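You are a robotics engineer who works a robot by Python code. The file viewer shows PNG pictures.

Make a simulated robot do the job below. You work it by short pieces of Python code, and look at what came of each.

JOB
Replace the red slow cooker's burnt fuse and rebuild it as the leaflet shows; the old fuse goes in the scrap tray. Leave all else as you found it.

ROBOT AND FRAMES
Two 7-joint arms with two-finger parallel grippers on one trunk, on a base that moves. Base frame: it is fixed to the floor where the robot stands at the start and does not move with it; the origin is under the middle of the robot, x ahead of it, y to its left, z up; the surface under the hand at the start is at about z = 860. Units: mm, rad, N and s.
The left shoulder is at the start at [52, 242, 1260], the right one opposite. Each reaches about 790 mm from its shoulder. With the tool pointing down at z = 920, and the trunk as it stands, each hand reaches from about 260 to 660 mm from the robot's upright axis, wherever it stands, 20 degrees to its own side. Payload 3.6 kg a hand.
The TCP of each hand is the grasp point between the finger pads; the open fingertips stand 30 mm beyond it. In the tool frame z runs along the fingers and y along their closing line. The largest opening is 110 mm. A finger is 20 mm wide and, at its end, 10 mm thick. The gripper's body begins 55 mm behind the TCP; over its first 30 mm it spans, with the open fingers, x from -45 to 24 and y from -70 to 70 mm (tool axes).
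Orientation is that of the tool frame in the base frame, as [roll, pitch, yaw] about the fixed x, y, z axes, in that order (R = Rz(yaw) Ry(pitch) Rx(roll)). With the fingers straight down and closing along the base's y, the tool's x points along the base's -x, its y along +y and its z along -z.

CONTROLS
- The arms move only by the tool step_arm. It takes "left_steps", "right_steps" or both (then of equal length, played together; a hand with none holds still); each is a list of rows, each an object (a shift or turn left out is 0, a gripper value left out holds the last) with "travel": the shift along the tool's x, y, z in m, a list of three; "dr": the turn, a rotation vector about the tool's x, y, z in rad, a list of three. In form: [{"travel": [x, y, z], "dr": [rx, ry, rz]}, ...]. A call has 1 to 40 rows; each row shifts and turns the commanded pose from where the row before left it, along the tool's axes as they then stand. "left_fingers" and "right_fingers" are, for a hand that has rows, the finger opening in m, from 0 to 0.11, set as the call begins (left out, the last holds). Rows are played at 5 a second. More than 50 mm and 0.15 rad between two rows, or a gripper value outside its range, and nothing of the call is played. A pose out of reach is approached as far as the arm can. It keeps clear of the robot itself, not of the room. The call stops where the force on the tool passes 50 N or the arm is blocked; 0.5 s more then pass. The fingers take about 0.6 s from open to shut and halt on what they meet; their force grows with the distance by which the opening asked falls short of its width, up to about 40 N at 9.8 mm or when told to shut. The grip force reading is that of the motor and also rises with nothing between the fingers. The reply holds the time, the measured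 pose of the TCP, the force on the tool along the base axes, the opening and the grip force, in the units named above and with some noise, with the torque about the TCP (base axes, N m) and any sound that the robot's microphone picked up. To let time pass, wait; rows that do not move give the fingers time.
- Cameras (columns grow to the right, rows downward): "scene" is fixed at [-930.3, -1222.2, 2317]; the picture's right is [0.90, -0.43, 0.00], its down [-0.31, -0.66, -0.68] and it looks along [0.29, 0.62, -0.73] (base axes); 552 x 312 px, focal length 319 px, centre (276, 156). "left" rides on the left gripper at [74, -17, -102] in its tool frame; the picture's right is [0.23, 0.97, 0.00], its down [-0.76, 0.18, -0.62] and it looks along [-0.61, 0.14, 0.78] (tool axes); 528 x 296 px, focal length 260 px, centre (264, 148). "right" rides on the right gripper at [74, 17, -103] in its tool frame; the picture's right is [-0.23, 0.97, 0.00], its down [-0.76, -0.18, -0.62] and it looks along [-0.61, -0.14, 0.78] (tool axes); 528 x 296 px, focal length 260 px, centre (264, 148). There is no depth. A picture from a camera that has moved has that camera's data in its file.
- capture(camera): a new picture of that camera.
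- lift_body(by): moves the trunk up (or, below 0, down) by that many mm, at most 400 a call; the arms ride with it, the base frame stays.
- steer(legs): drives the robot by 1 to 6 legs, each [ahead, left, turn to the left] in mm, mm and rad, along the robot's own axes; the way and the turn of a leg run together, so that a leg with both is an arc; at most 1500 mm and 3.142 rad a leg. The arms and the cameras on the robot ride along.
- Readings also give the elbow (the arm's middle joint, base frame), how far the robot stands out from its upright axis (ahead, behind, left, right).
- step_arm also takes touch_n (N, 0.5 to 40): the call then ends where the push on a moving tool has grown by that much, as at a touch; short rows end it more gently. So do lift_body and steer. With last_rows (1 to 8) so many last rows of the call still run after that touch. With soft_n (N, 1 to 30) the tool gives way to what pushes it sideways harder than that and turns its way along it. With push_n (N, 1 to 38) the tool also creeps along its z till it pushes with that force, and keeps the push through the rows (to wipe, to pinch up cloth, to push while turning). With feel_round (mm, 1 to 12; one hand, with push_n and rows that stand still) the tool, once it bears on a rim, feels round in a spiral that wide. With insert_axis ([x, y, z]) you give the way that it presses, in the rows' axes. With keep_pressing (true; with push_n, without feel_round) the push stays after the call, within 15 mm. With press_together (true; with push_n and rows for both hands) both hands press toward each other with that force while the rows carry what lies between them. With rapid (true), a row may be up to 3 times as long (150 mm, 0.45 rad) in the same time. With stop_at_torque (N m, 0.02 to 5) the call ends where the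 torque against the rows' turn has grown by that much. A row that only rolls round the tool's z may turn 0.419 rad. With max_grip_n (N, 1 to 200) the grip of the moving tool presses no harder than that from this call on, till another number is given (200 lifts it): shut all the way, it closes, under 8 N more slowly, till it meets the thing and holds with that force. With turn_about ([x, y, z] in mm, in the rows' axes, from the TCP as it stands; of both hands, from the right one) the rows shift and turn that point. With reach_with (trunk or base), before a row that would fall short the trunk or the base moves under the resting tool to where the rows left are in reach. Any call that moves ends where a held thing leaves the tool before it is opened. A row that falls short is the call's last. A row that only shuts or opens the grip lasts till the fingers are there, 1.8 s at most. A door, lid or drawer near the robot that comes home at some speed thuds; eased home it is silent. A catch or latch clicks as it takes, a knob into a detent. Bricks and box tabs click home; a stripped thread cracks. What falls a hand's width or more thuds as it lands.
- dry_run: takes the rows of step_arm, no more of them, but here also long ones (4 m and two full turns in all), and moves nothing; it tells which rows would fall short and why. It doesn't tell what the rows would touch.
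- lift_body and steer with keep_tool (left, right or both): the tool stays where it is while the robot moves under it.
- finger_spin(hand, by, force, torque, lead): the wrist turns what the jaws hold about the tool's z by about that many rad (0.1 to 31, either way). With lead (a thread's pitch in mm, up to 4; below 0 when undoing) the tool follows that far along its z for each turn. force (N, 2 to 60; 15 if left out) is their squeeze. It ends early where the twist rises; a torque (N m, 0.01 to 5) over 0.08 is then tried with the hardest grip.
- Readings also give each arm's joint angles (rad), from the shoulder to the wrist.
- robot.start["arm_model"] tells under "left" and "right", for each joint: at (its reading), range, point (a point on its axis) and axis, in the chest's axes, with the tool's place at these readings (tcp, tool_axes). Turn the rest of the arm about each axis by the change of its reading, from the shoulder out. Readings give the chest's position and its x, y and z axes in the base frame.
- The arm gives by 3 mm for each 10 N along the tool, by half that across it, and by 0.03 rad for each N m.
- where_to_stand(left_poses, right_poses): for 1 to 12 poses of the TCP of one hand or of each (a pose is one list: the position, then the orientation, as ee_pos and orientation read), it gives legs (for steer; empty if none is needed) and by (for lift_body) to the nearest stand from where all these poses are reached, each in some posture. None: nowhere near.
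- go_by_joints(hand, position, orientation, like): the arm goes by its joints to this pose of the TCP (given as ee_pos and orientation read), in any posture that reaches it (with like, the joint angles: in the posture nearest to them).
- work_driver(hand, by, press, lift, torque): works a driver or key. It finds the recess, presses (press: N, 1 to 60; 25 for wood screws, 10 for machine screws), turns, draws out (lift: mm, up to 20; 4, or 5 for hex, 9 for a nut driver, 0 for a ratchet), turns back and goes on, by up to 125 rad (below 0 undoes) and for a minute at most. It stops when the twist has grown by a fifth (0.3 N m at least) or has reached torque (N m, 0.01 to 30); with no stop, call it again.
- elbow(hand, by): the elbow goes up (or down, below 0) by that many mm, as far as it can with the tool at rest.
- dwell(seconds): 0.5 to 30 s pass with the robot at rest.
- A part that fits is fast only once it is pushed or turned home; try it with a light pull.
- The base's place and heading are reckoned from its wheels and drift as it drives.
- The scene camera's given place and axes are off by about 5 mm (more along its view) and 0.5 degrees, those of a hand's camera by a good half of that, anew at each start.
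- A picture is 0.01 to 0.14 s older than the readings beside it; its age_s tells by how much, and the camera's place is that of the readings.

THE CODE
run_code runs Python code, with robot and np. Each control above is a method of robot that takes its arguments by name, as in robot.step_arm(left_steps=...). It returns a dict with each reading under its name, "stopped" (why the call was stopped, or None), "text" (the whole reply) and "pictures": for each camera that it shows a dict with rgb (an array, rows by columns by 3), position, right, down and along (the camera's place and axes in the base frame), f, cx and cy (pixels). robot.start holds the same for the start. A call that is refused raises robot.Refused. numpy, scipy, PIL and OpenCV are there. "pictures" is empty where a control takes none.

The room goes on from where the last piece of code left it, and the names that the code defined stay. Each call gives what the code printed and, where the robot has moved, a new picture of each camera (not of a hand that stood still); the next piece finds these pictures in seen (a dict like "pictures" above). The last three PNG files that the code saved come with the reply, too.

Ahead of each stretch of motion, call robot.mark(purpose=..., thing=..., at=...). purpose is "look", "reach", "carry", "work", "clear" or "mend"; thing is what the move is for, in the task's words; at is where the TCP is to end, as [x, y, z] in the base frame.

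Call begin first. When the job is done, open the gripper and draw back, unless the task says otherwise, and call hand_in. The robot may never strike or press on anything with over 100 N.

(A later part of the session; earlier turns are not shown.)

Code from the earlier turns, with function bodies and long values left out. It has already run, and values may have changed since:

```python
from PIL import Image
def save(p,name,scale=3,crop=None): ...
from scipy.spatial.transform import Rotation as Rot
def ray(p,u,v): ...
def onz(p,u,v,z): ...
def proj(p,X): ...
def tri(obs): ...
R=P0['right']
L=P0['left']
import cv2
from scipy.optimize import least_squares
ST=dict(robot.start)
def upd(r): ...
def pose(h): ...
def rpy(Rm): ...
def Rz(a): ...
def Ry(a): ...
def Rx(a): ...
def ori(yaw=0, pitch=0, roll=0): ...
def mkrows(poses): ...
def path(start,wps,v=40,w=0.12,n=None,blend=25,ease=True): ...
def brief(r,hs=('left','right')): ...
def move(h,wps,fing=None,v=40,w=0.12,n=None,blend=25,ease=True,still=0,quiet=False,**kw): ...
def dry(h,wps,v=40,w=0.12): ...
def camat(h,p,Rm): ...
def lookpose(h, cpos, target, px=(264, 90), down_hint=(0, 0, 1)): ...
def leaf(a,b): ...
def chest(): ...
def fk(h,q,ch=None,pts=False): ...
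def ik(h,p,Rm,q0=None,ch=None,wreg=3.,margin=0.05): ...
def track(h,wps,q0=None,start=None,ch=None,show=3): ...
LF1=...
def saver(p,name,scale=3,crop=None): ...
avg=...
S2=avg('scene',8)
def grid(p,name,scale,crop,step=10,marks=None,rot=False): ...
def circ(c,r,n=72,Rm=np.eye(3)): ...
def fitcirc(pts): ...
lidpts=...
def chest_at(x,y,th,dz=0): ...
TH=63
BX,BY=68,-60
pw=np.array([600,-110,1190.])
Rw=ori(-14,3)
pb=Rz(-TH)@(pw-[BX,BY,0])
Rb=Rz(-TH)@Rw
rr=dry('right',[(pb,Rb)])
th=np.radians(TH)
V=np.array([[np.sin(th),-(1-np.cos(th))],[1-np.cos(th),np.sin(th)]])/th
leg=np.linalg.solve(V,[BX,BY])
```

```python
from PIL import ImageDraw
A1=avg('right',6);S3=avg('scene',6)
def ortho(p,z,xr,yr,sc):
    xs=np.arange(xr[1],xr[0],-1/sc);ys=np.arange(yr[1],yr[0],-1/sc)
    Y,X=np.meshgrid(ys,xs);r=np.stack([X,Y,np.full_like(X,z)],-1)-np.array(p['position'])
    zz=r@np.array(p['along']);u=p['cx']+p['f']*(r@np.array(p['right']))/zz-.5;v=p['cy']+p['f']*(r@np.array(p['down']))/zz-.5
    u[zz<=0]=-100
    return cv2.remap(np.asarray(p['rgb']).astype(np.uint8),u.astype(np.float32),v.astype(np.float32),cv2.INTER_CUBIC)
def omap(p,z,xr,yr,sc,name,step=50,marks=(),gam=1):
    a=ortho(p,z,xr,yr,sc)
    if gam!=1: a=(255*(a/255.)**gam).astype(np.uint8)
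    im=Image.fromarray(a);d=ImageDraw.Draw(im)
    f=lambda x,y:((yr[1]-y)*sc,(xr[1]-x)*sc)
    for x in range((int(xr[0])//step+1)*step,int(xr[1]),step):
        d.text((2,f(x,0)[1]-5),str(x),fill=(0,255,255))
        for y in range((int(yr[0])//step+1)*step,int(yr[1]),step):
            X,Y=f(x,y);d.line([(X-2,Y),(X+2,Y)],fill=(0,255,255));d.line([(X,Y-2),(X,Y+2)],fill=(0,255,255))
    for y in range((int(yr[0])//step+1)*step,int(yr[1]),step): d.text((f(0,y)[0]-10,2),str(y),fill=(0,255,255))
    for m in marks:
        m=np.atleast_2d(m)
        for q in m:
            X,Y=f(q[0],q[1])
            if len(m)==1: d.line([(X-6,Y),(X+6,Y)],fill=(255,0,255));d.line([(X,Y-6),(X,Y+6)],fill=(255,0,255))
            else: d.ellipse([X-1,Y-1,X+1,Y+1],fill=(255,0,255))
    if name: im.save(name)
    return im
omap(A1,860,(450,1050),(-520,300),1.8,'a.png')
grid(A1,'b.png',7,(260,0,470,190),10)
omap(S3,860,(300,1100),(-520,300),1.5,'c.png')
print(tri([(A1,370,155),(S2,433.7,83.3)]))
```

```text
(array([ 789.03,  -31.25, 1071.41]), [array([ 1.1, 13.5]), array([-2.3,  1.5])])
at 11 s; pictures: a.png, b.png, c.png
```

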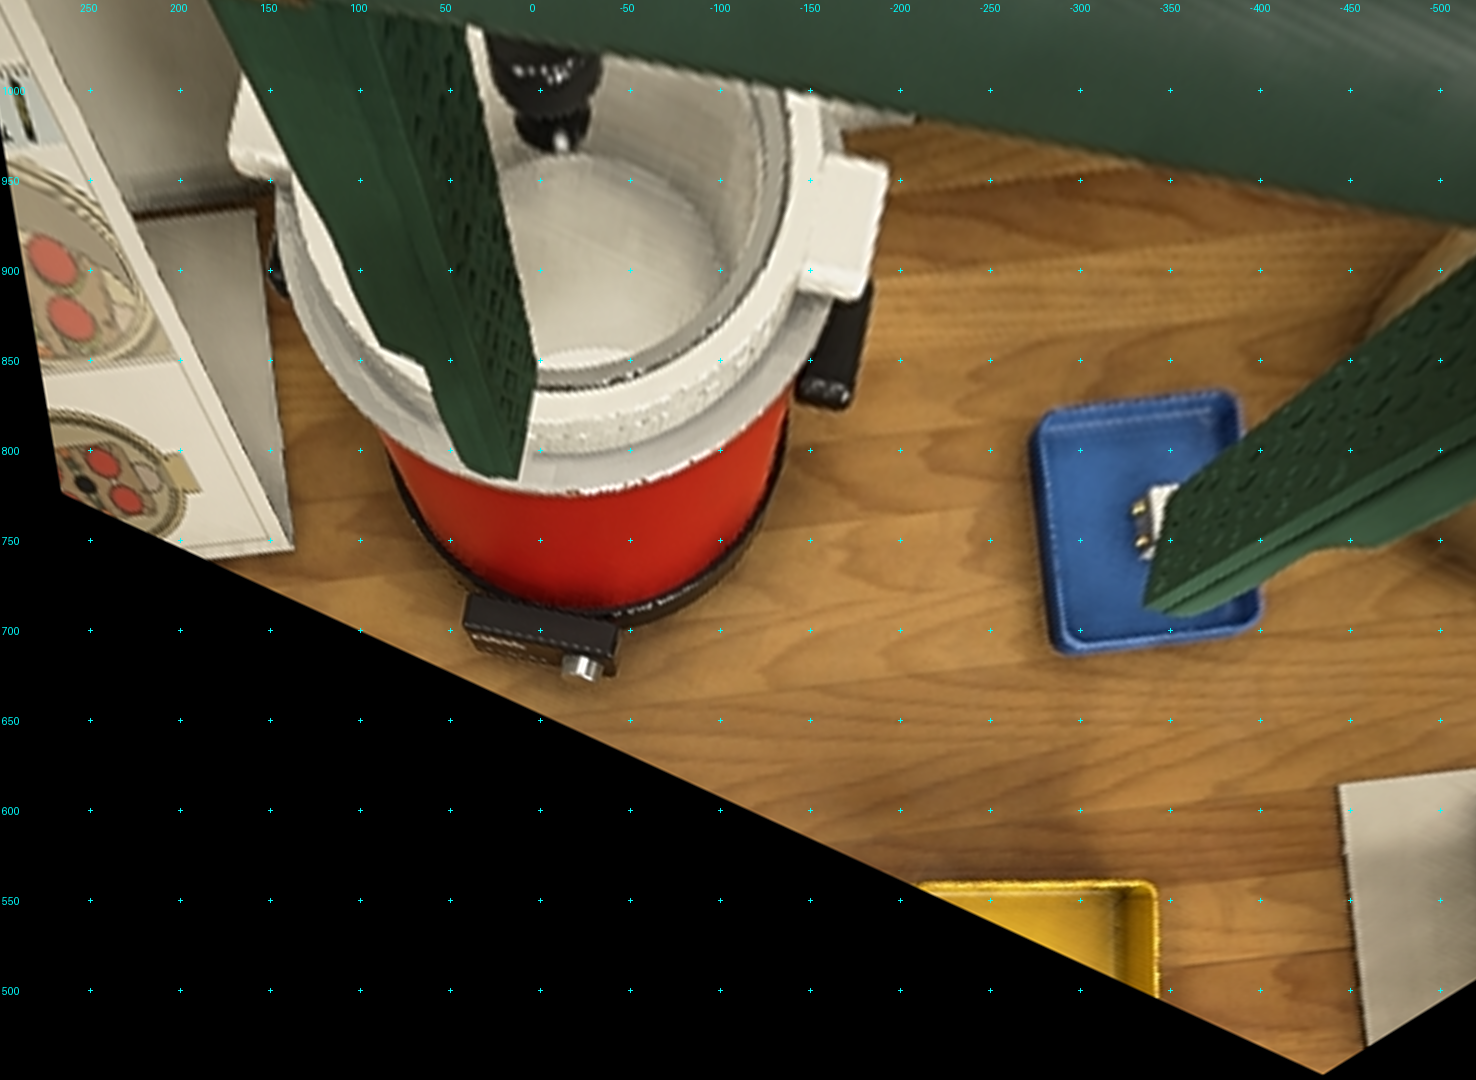

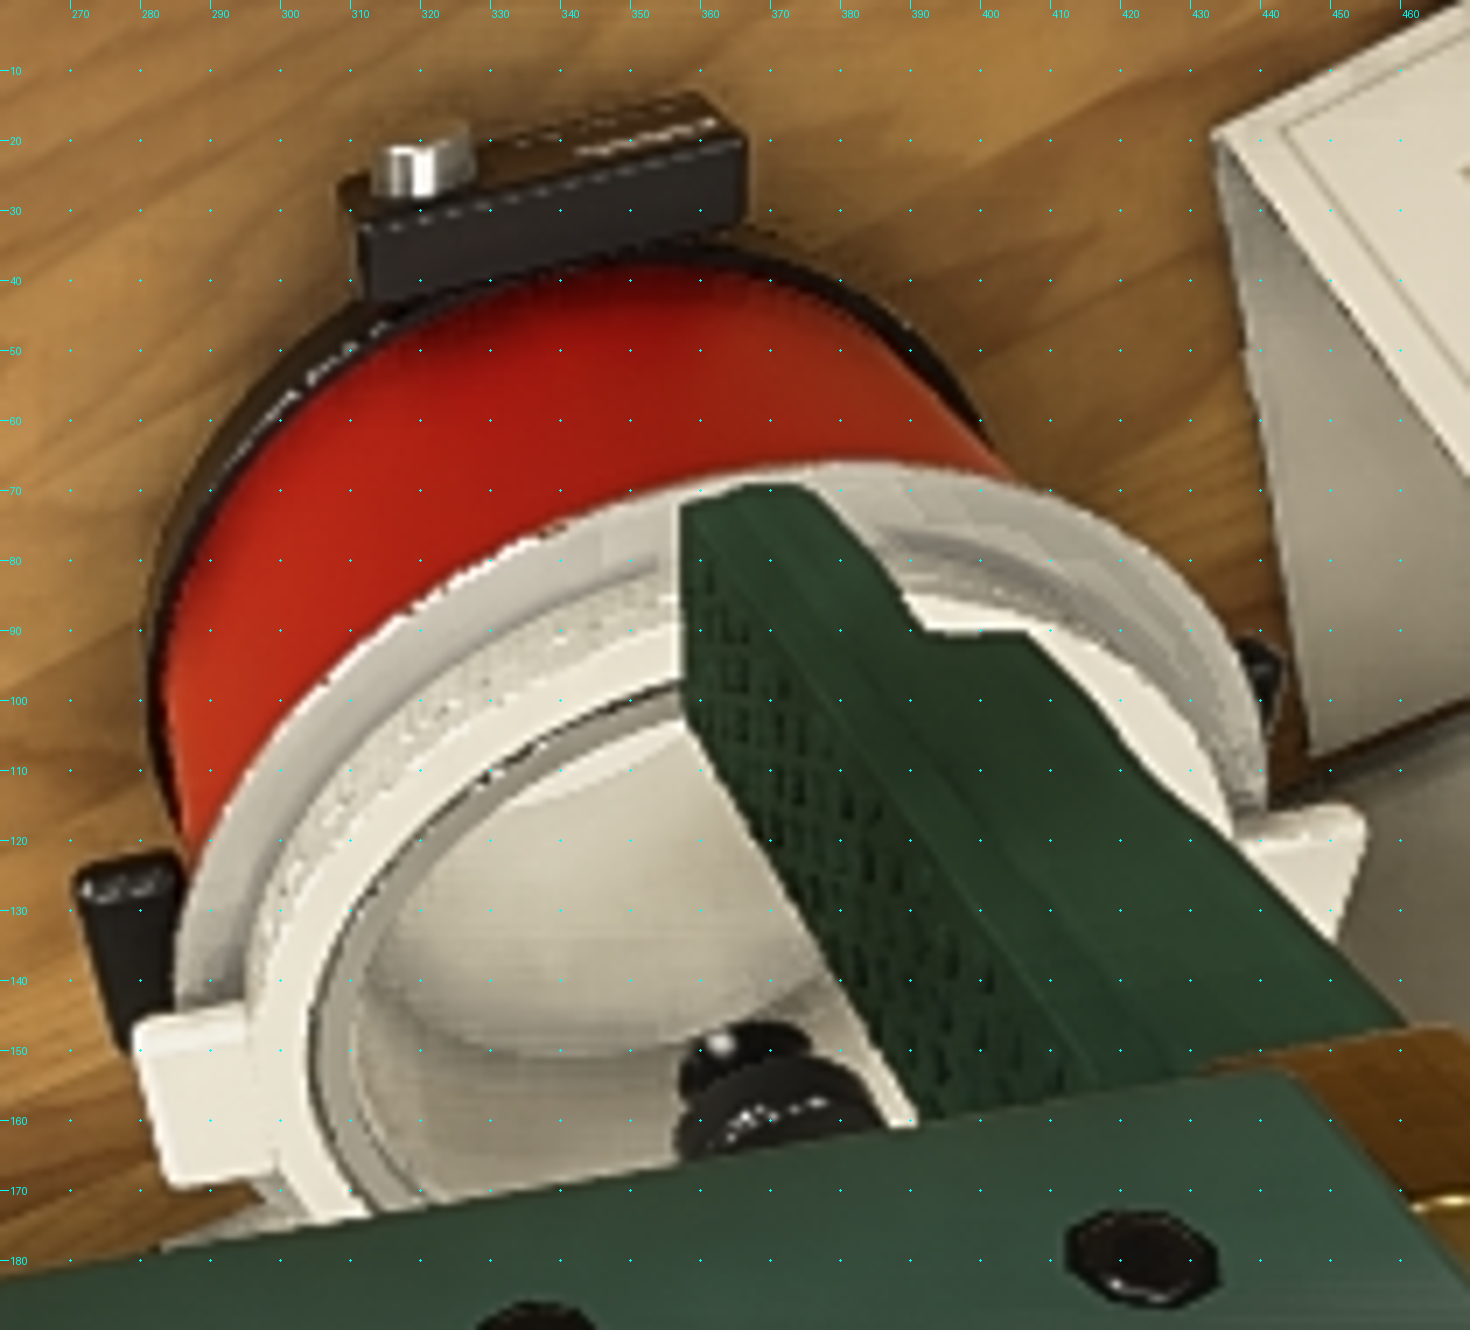

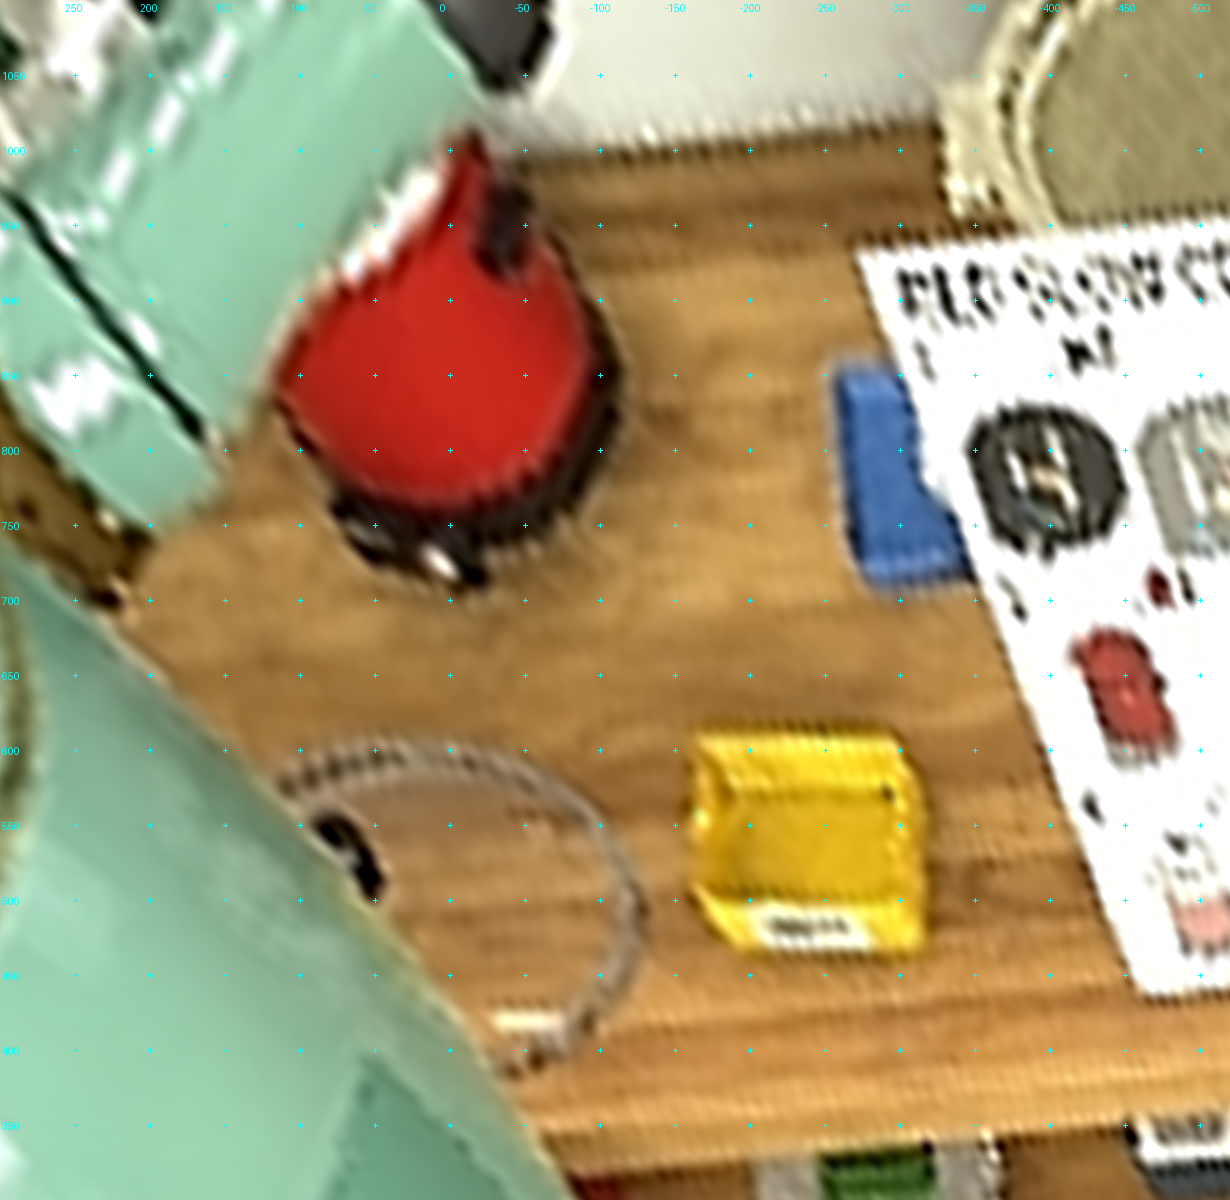

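```python
def fit_on(p,px,z):
    return fitcirc([onz(p,u,v,z) for u,v in px])
basepx=[(285,116),(281,100),(281,85),(286,69),(296,55),(311,44),(370,36),(380,39),(392,48),(400,60)]
for z in(865,875,885): print('base',z,fit_on(A1,basepx,z)[:2])
fl=[(285,140),(290,118),(300,103),(320,86),(340,75),(360,68),(385,65.5),(405,69),(425,80),(437,95),(441,112)]
for z in(960,970,980,990,1000): print('flange',z,fit_on(A1,fl,z)[:2])
lid=[(311,172),(304,152),(308,134),(320,118),(340,104),(357,97.5)]
for z in(990,1000,1010): print('lid',z,fit_on(A1,lid,z)[:2])
for z in(1010,1020,1030,1040,1050): print(z,'stem',onz(A1,366,154,z),'cap',onz(A1,372,167,z))
print('wall',[onz(LF1,u,v,860) for u,v in[(330,171),(318,172)]])
pk=np.array([790,-28,1135.]);Rk=ori(-180,-20)
print(Rk[:,2]);
mid=(np.array([690,-60,1175.]),ori(-95,0))
track('right',[mid,(pk,Rk)],show=4)
dry('right',[mid,(pk,Rk)],w=0.14)
```

```text
base 865 (array([806.68, -26.94]), np.float64(108.25668453053858))
base 875 (array([800.13, -27.66]), np.float64(105.7010498626867))
base 885 (array([793.58, -28.38]), np.float64(103.1454151948303))
flange 960 (array([839.67, -23.12]), np.float64(121.92900099882293))
flange 970 (array([830.23, -24.17]), np.float64(118.21844101708237))
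flange 980 (array([820.78, -25.21]), np.float64(114.50788103536404))
flange 990 (array([811.33, -26.26]), np.float64(110.79732105364867))
flange 1000 (array([801.88, -27.31]), np.float64(107.08676107193706))
lid 990 (array([832.9 , -23.83]), np.float64(91.89202047022735))
lid 1000 (array([822.73, -24.96]), np.float64(88.81459178735373))
lid 1010 (array([812.56, -26.08]), np.float64(85.73716310447735))
1010 stem [ 828.23  -25.5  1010.  ] cap [ 859.91  -22.01 1010.  ]
1020 stem [ 817.49  -26.65 1020.  ] cap [ 848.04  -23.28 1020.  ]
1030 stem [ 806.76  -27.8  1030.  ] cap [ 836.17  -24.56 1030.  ]
1040 stem [ 796.03  -28.95 1040.  ] cap [ 824.29  -25.83 1040.  ]
1050 stem [ 785.29  -30.1  1050.  ] cap [ 812.42  -27.11 1050.  ]
wall [array([ 916.68, -415.09,  860.  ]), array([ 920.55, -445.72,  860.  ])]
[ 0.34  0.   -0.94]
0 [ 602.8  -88.8 1190.1] [ 1.58  2.07 -1.05  2.27 -2.21  2.4  -2.47] 0.0 0.0 elbow [ 519.55 -350.08 1282.96]
4 [ 625.2   -81.4  1186.22] [ 1.61  2.01 -1.11  2.18 -2.28  2.44 -2.16] 0.0 0.0 elbow [ 533.51 -337.5  1276.95]
8 [ 653.19  -72.16 1181.37] [ 1.66  1.94 -1.18  2.06 -2.37  2.48 -1.78] 0.0 0.0 elbow [ 548.97 -321.43 1269.29]
12 [ 681.18  -62.91 1176.53] [ 1.73  1.88 -1.26  1.94 -2.44  2.5  -1.39] 0.0 0.0 elbow [ 562.38 -305.13 1262.39]
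16 [ 711.22  -53.21 1166.51] [ 1.87  1.85 -1.41  1.88 -2.47  2.39 -0.92] 0.0 0.0 elbow [ 567.91 -297.45 1250.06]
20 [ 742.11  -43.32 1154.15] [ 2.    1.84 -1.56  1.85 -2.51  2.24 -0.4 ] 0.0 0.0 elbow [ 571.72 -291.22 1240.15]
24 [ 773.01  -33.44 1141.8 ] [ 2.08  1.8  -1.69  1.81 -2.58  2.12  0.11] 0.0 0.0 elbow [ 578.93 -279.71 1237.56]
27 [ 790.  -28. 1135.] [ 2.1   1.76 -1.75  1.77 -2.62  2.07  0.39] 0.0 0.0 elbow [ 584.69 -270.15 1239.68]
23 rows: every row is in reach
at 11 s; pictures: scene
```

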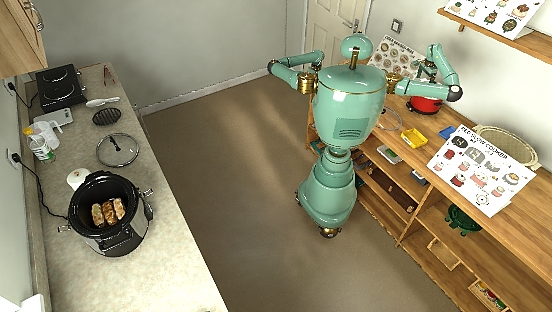

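```python
pk=np.array([785,-28,1150.]);Rk=ori(-180,-22)
mid=(np.array([690,-60,1178.]),ori(-95,0))
robot.mark(purpose='reach',thing='lid',at=[806,-27,1058])
r=move('right',[mid,(pk,Rk)],w=0.14)
A2=avg('right',6)
omap(A2,860,(550,1050),(-450,300),2,'a.png')
grid(A2,'b.png',5,(130,0,430,210),10)
print(ST['right_joint angles'],ST['chest position'])
```

```text
t 15.6 stopped: None
  right [786.1, -28.0, 1148.7] [3.139, -0.383, -0.007] F [0.1, 0.3, 0.1] M [0.0, -0.02, -0.02] w 110.0 g 0.0
   right joints allow a turn about the tool's z of: [2.793, -3.491]
[1.922, 1.772, -1.564, 1.808, -2.62, 2.072, 0.419] [84.6, -33.3, 1259.1]
at 16 s; pictures: scene, right, a.png, b.png
```

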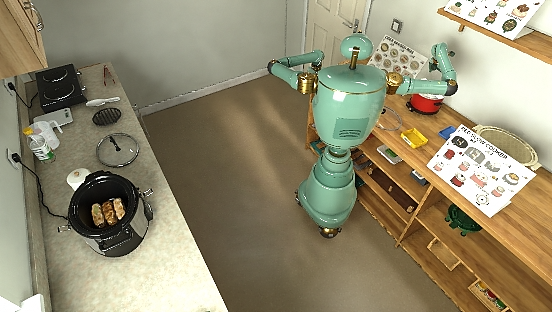

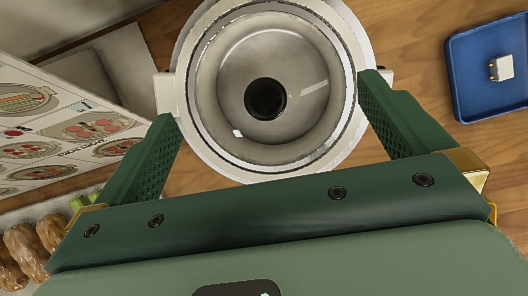

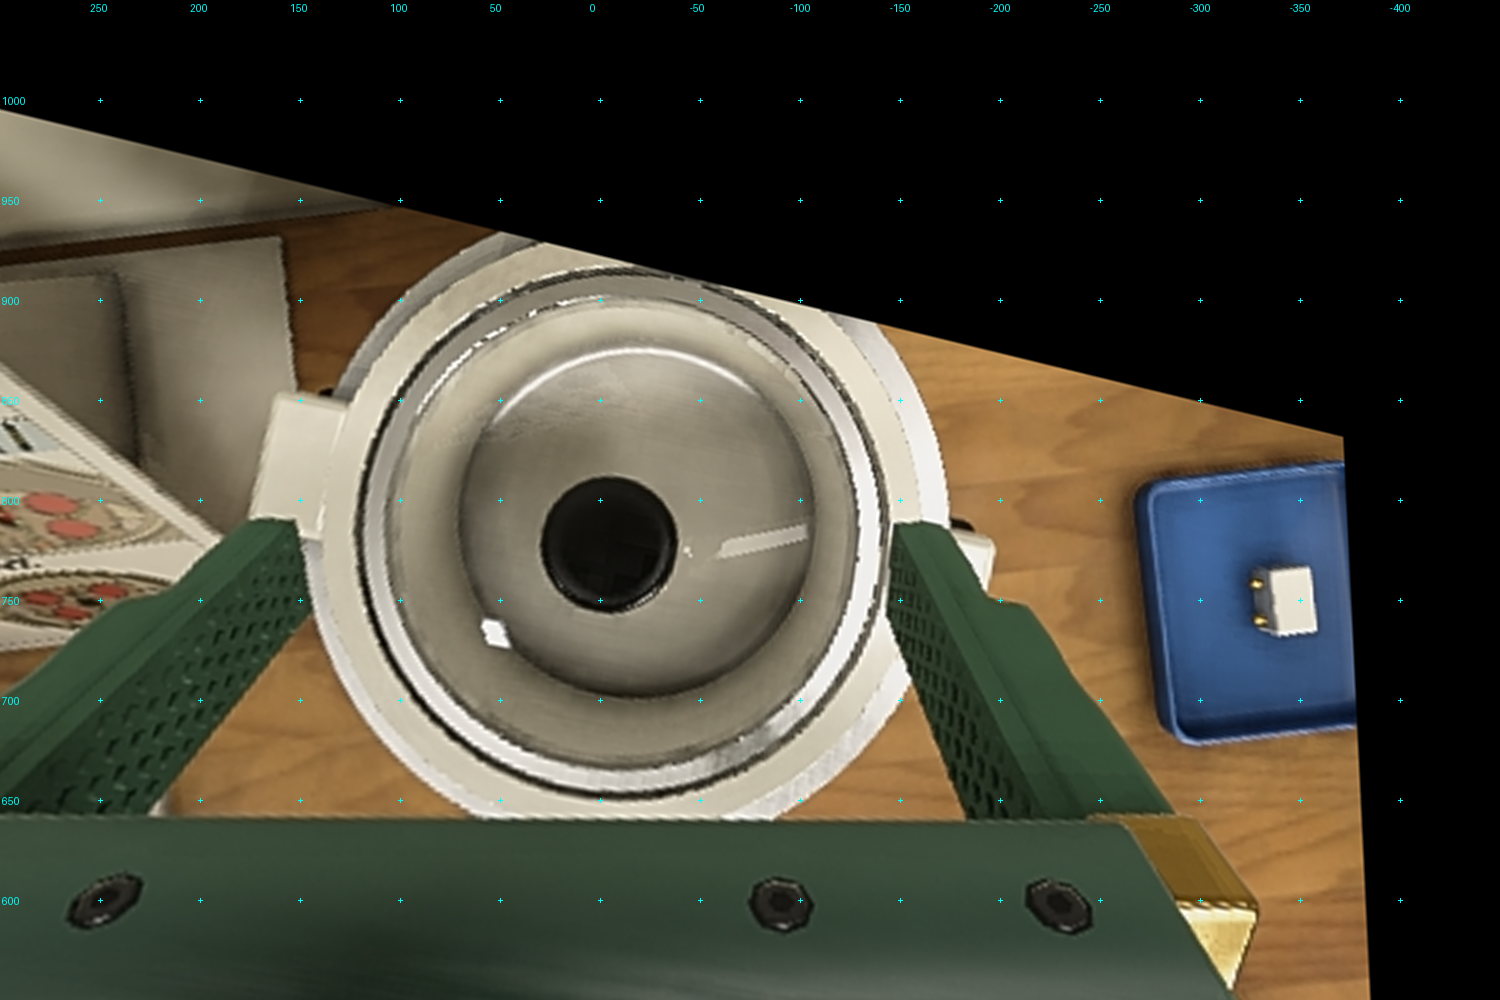

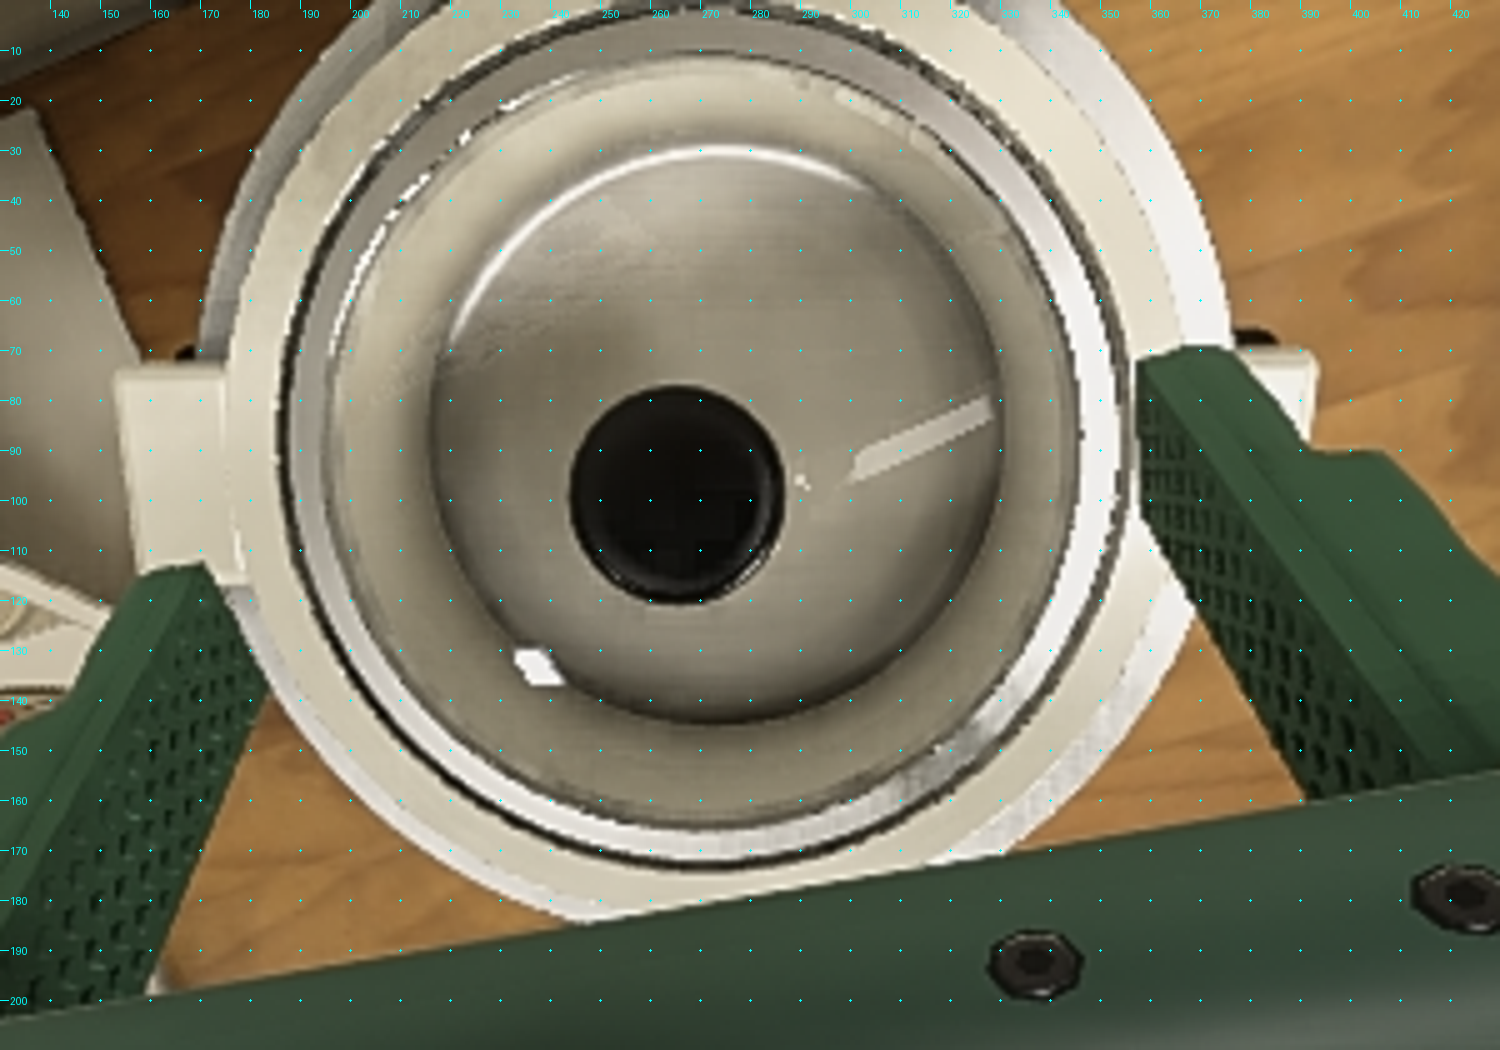

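```python
def circfit(obs,x0,fixz=None,fixr=None):
    def un(x):
        x=list(x);c=[x[0],x[1],x[2] if fixz is None else fixz];return c,(x[3] if fixr is None else fixr)
    def f(x):
        c,r=un(x);e=[]
        for p,px in obs:
            for u,v in px:
                X=onz(p,u,v,c[2]);e.append(np.hypot(X[0]-c[0],X[1]-c[1])-r)
        return np.array(e)
    s=least_squares(f,x0);c,r=un(s.x);return np.array(c),round(r,2),round(float(np.sqrt(np.mean(f(s.x)**2))),2)
fl2=[(169.5,68),(175,42),(187,20),(204,0),(180,137),(196,156),(220,173),(246,184),(331,170),(352,148),(368,124),(376,66),(370,42),(358,20),(342,0)]
print('flange',circfit([(A1,fl),(A2,fl2)],[806,-27,995,107]))
lid2=[(185,85),(191,50),(212,20),(240,4),(300,5),(330,24),(350,55),(355,85),(352,115),(335,147),(305,168),(272,174),(240,168),(210,149),(191,120)]
print('lid gap',circfit([(A1,lid),(A2,lid2)],[806,-27,1015,83]))
cr2=[(175,73),(182,44),(196,20),(214,0),(326,0),(345,20),(359,44),(366,68),(180,120),(197,150),(225,173),(254,183),(310,173),(340,151),(361,118)]
cr1=[(299,160),(298,143),(303,127),(315,112),(335,98),(356,89.5),(390,85),(405,88),(422,100),(433,116)]
print('crock top outer',circfit([(A1,cr1),(A2,cr2)],[806,-27,1015,90]))
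kn2=[(244,99),(250,84),(265,77),(281,83),(287,98),(281,114),(265,121),(250,114)]
kn1=[(356.5,163),(360,157),(367,152),(373,150.5),(380,153),(385.5,160)]
print('knob',circfit([(A1,kn1),(A2,kn2)],[806,-27,1050,17]))
p,Rm=pose('right')
for y in(55,-55):
    for x in(10,-10): print(x,y,proj(A2,p+Rm@[x,y,30]))
grid(A2,'a.png',12,(345,55,410,120),5)
grid(A2,'b.png',12,(145,100,210,165),5)
print('fuse',tri([(A2,502,67),(LF1,365.5,139.5)]), tri([(A2,490,65),(A1,185.5,137)]),tri([(A2,492,78),(A1,183,127)]))
```

```text
flange (array([ 796.93,  -25.17, 1004.76]), np.float64(104.91), 1.64)
lid gap (array([ 797.04,  -25.29, 1023.93]), np.float64(80.99), 1.3)
crock top outer (array([ 797.82,  -25.34, 1023.06]), np.float64(90.95), 1.97)
knob (array([ 796.36,  -25.64, 1053.99]), np.float64(17.85), 1.25)
10 55 [359.17  72.84]
-10 55 [359.37 105.35]
10 -55 [167.95 113.5 ]
-10 -55 [182.11 139.97]
fuse (array([ 754.74, -339.37,  869.54]), [array([ 3.1, -1.5]), array([ 1.4, -1.1])]) (array([ 760.9 , -321.34,  881.63]), [array([ 7.6, -1.2]), array([ 3.1, -2.4])]) (array([ 742.59, -320.54,  877.04]), [array([ 2.1, -0.3]), array([ 0.8, -0.7])])
at 16 s; pictures: a.png, b.png
```

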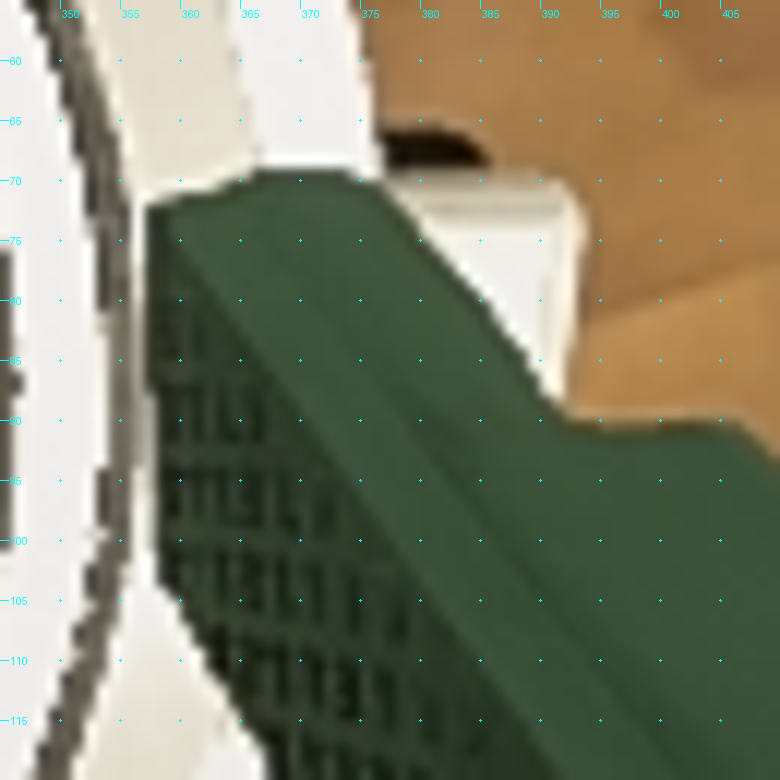

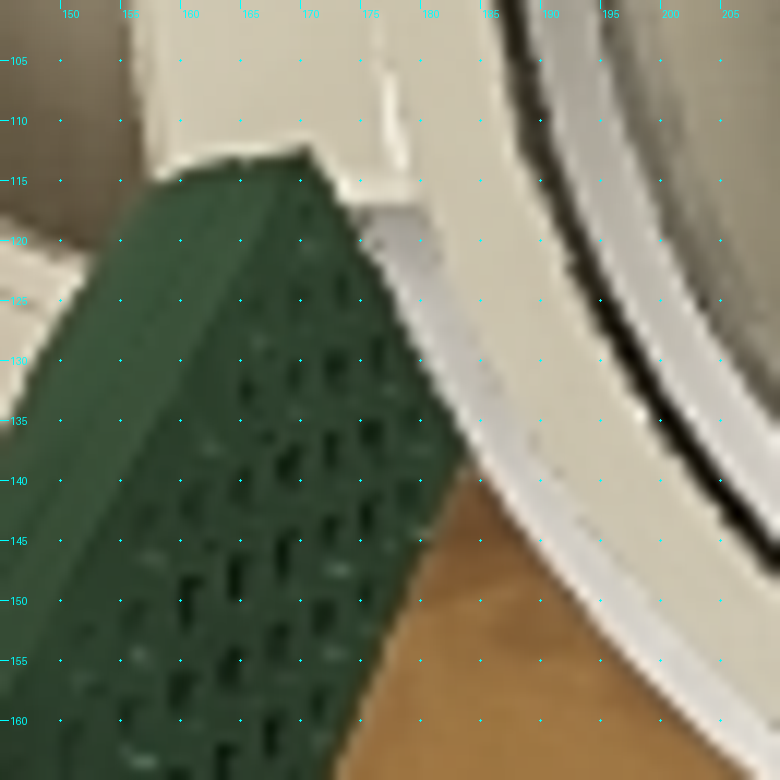

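```python
for nm,c in(('A1',A1),('A2',A2)): pass
p,Rm=pose('right');print(Rm.T@(A2['position']-p))
Rk=ori(-180,-22)
pk=np.array([797,-25.5,1058.])-18*Rk[:,2]
robot.mark(purpose='reach',thing='lid',at=[float(a) for a in pk])
r=move('right',[(pk-Rk[:,2]*25,Rk),(pk,Rk)],fing=60,v=20,blend=10)
A3=avg('right',5)
grid(A3,'a.png',6,(160,0,370,210),10,marks=[circ([797,-25.5,1064],17.8),circ([797,-25.5,1053],17.8),pk+Rk[:,2]*18])
```

```text
[  74.71   18.45 -102.89]
t 17.3 stopped: None
  right [789.7, -26.3, 1075.6] [-3.138, -0.388, 0.002] F [0.4, 0.1, -1.3] M [0.02, -0.01, -0.01] w 59.5 g 0.1
   right joints allow a turn about the tool's z of: [2.618, -3.665]
at 17 s; pictures: scene, right, a.png
```

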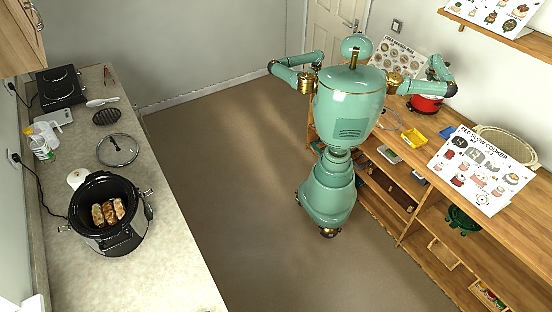

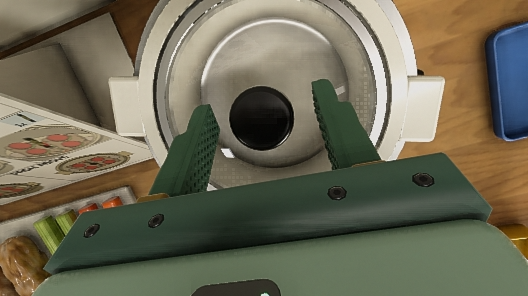

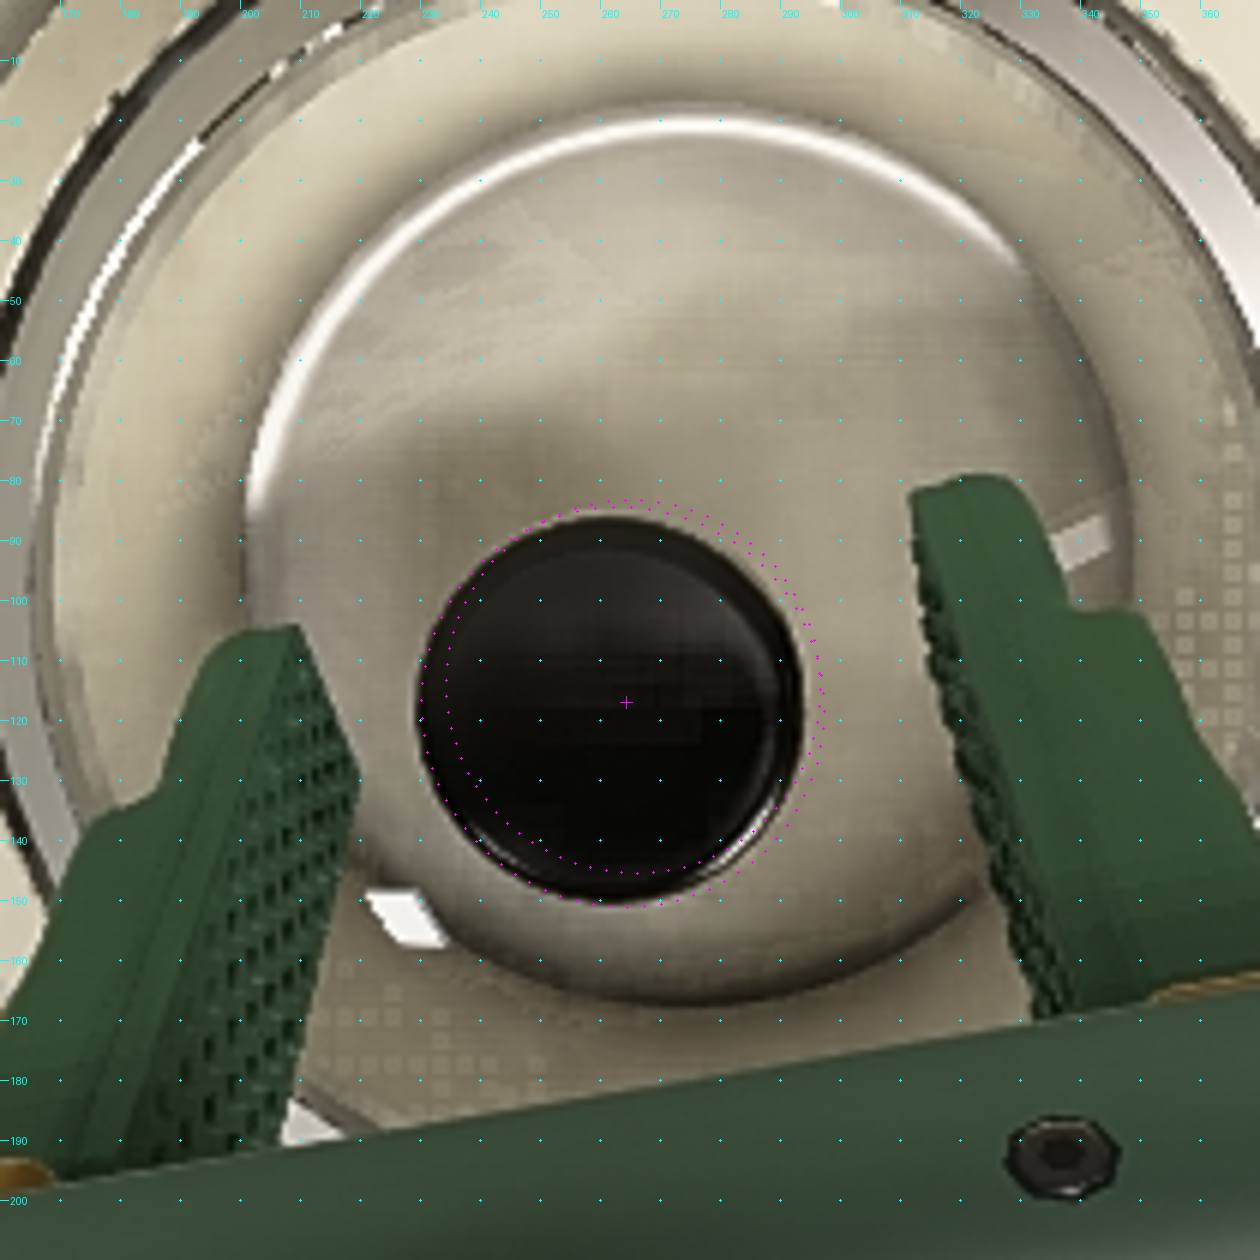

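```python
rs=[robot.capture(camera='right') for i in range(12)]
print(rs[0].keys())
print(np.array([r['pictures']['right']['position'] for r in rs]))
print(np.array([r['pictures']['right']['along'] for r in rs])*1000)
if 'right_ee_pos' in rs[0]:
    print(np.array([r['right_ee_pos']+r['right_orientation'] for r in rs]))
    print(np.array([r['right_joint angles'] for r in rs])*1000)
print(rs[-1]['text'])
kn3=[(229.3,118),(238,96),(261,85.7),(284,94),(294,117),(285,140),(262,150.7),(238,141)]
print('knob',circfit([(A2,kn2),(A3,kn3)],[806,-27,1050,17]))
```

```text
dict_keys(['stopped', 'text', 'taken', 'pictures'])
[[ 819.4  -43.2 1199.6]
 [ 819.4  -43.2 1199.6]
 [ 819.4  -43.2 1199.6]
 [ 819.4  -43.2 1199.6]
 [ 819.4  -43.2 1199.6]
 [ 819.4  -43.2 1199.6]
 [ 819.4  -43.2 1199.6]
 [ 819.4  -43.2 1199.6]
 [ 819.4  -43.2 1199.6]
 [ 819.4  -43.2 1199.6]
 [ 819.4  -43.2 1199.6]
 [ 819.4  -43.2 1199.6]]
[[-267.4  145.6 -952.5]
 [-267.4  145.6 -952.5]
 [-267.4  145.6 -952.5]
 [-267.4  145.6 -952.5]
 [-267.4  145.6 -952.5]
 [-267.4  145.6 -952.5]
 [-267.4  145.6 -952.5]
 [-267.4  145.6 -952.5]
 [-267.4  145.6 -952.5]
 [-267.4  145.6 -952.5]
 [-267.4  145.6 -952.5]
 [-267.4  145.6 -952.5]]
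taken
knob (array([ 798.03,  -25.59, 1070.36]), np.float64(16.58), 0.38)
at 17 s; pictures: none, as the robot has not moved
```

```python
CMD={'right':(np.array([789.4,-25.8,1076.0]),Rk.copy()),'left':pose('left')}
LOG=[]
def fuse_pose(h,pred,K):
    p,Rm=pose(h);dp=p-pred[0];dr=Rot.from_matrix(pred[1].T@Rm).as_rotvec()
    CMD[h]=(pred[0]+K*dp,pred[1]@Rot.from_rotvec(K*dr).as_matrix())
    return dp,dr
def go(h,wps,fing=None,v=40,w=0.12,n=None,blend=25,ease=True,still=0,K=0.25,quiet=False,**kw):
    ps=path(CMD[h],wps,v,w,n,blend,ease) if wps else [CMD[h]]
    rows=mkrows(ps)+[{'travel':[0,0,0]}]*still
    for i in range(0,len(rows),40):
        a={h+'_steps':rows[i:i+40]}
        if fing is not None: a[h+'_fingers']=fing/1000
        r=upd(robot.step_arm(**a,**kw))
        if r['stopped'] or 'out of reach' in r['text']: break
    bad=bool(r['stopped']) or 'out of reach' in r['text'] or any(k in kw for k in('push_n','soft_n'))
    dp,dr=fuse_pose(h,ps[-1],1 if bad else K)
    LOG.append((h,ps[-1],pose(h),r['stopped']))
    if not quiet:
        brief(r,(h,));print('   off cmd',dp,np.degrees(dr))
    r['bad']=bad
    return r
def dry2(h,wps,v=40,w=0.12,blend=25):
    ps=path(CMD[h],wps,v,w,blend=blend)
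    if len(ps)>41: ps=path(CMD[h],wps,v,w,n=40,blend=blend)
    r=robot.dry_run(**{h+'_steps':mkrows(ps)}); ok='every row' in r['text']
    if not ok: print(len(ps)-1,'rows:',r['text'])
    return ok
def grip(h,wd,still=3,**kw): return go(h,[],fing=wd,still=still,K=0,**kw)
def M(purpose,thing,at): robot.mark(purpose=purpose,thing=thing,at=[float(a) for a in at])
UP=np.array([0,0,1.])
PICK={};PUT={}
M('reach','lid',CMD['right'][0])
r=grip('right',0,still=1,max_grip_n=30)
PICK['lid']=CMD['right']
A4=avg('right',4)
```

```text
t 19.2 stopped: None
  right [790.9, -24.8, 1076.6] [-3.138, -0.384, 0.001] F [-0.1, 0.4, -0.1] M [0.01, 0.0, 0.0] w 34.8 g 27.5
   right joints allow a turn about the tool's z of: [2.618, -3.665]
   off cmd [1.5 1.  0.6] [ 0.23  0.   -0.05]
at 19 s; pictures: scene, right
```

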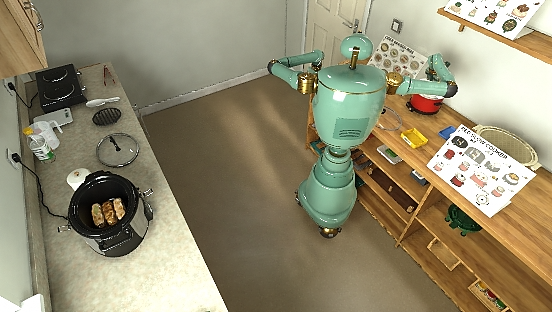

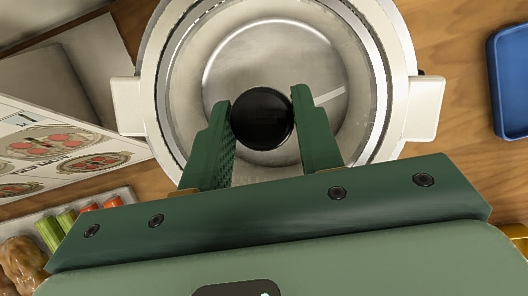

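```python
def held(pick,c0,c1,dyaw=0):
    # tool pose when the held part's point c0 has gone to c1, the part turned by dyaw about the upright
    p,Rm=pick;return np.array(c1,float)+Rz(dyaw)@(p-np.array(c0,float)),Rz(dyaw)@Rm
LID0=np.array([797.5,-25.3,1015])
w1=held(PICK['lid'],LID0,LID0+[0,0,55])
w2=held(PICK['lid'],LID0,[886,-212,1065],25)
w3=held(PICK['lid'],LID0,[886,-212,965],25)
if dry2('right',[w1,w2,w3,held(PICK['lid'],LID0,[886,-212,855],25)]):
    M('carry','lid',held(PICK['lid'],LID0,[886,-212,860],25)[0])
    r=go('right',[w1,w2,w3],v=28,blend=25)
    A5=avg('right',4)
    omap(A5,860,(700,1050),(-420,0),3,'a.png',marks=[circ([886,-212,860],81)])
```

```text
t 22.4 stopped: None
  right [881.4, -214.8, 1023.7] [-3.14, -0.385, 0.44] F [0.4, -0.2, -2.5] M [-0.03, 0.01, -0.02] w 34.8 g 27.2
   right joints allow a turn about the tool's z of: [3.84, -2.618]
   off cmd [ 2.53  1.08 -2.3 ] [ 0.17  0.06 -0.19]
at 22 s; pictures: scene, right, a.png
```

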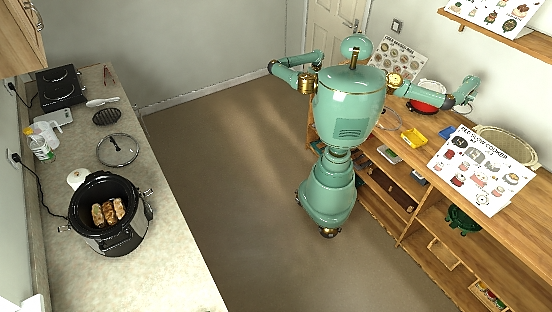

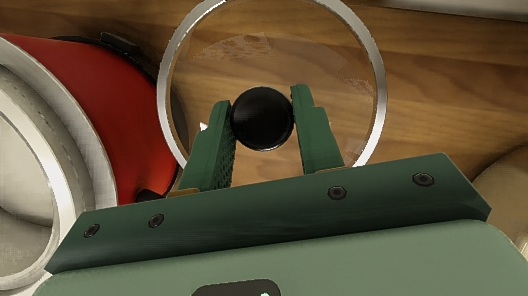

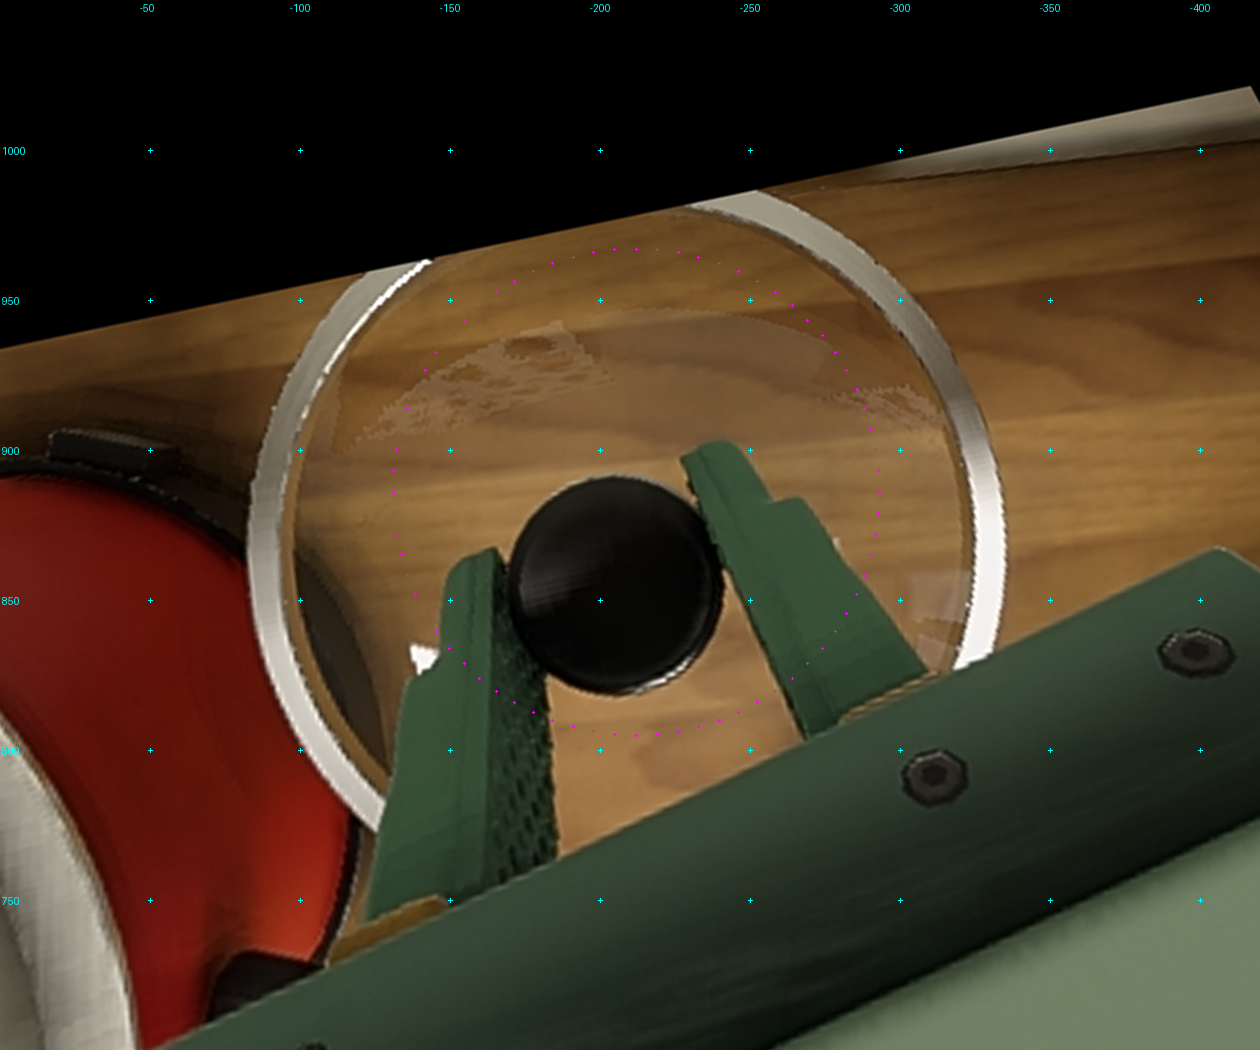

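```python
p,Rm=CMD['right']
r=go('right',[(p-UP*82,Rm)],v=25,quiet=True)
p,Rm=CMD['right']
r=go('right',[(p-UP*40,Rm)],v=3,ease=False,touch_n=3)
```

```text
t 26.7 stopped: stopped in row 12 (right hand): the force on the tool changed by as much as was asked; the commanded pose now lies on the row's line, as far along as the tool got
  right [879.7, -215.4, 916.6] [-3.138, -0.386, 0.439] F [-2.4, -0.6, -0.5] M [0.22, 0.08, 0.05] w 34.8 g 27.5
   right joints allow a turn about the tool's z of: [3.84, -2.618] | stopped in row 12 (right hand): the force on the tool changed by as much as was asked; the commanded pose now lies on the row's line, as far along as the tool got
   off cmd [-0.3  -0.07 12.48] [ 0.16  0.09 -0.06]
at 27 s; pictures: scene, right
```

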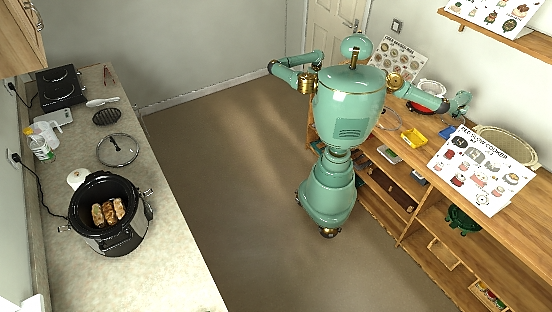

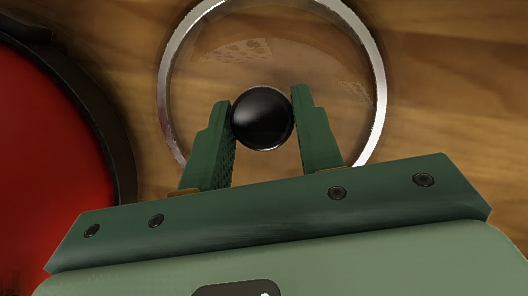

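```python
PUT['lid']=CMD['right']
A6=avg('right',4)
M('clear','lid',CMD['right'][0]+UP*60)
r=grip('right',70,still=2,quiet=True)
p,Rm=CMD['right']
Rc=ori(-191,0)
pc=np.array([779,-119,1105.])
wps=[(p+[-12,-5,70],Rm),(np.array([845,-205,1085.]),ori(-170,-12)),(pc,Rc)]
if dry2('right',wps):
    M('reach','crock',[779,-119,1030])
    r=go('right',wps,v=35)
    B1=avg('right',5)
    grid(B1,'a.png',5,(40,0,360,210),10)
```

```text
t 31.1 stopped: None
  right [779.3, -118.1, 1102.7] [3.14, 0.0, -0.19] F [0.3, -0.9, 0.3] M [0.0, -0.02, -0.03] w 69.9 g 0.0
   right joints allow a turn about the tool's z of: [2.967, -3.316]
   off cmd [ 0.3  0.9 -2.3] [-0.09  0.   -0.11]
at 31 s; pictures: scene, right, a.png
```

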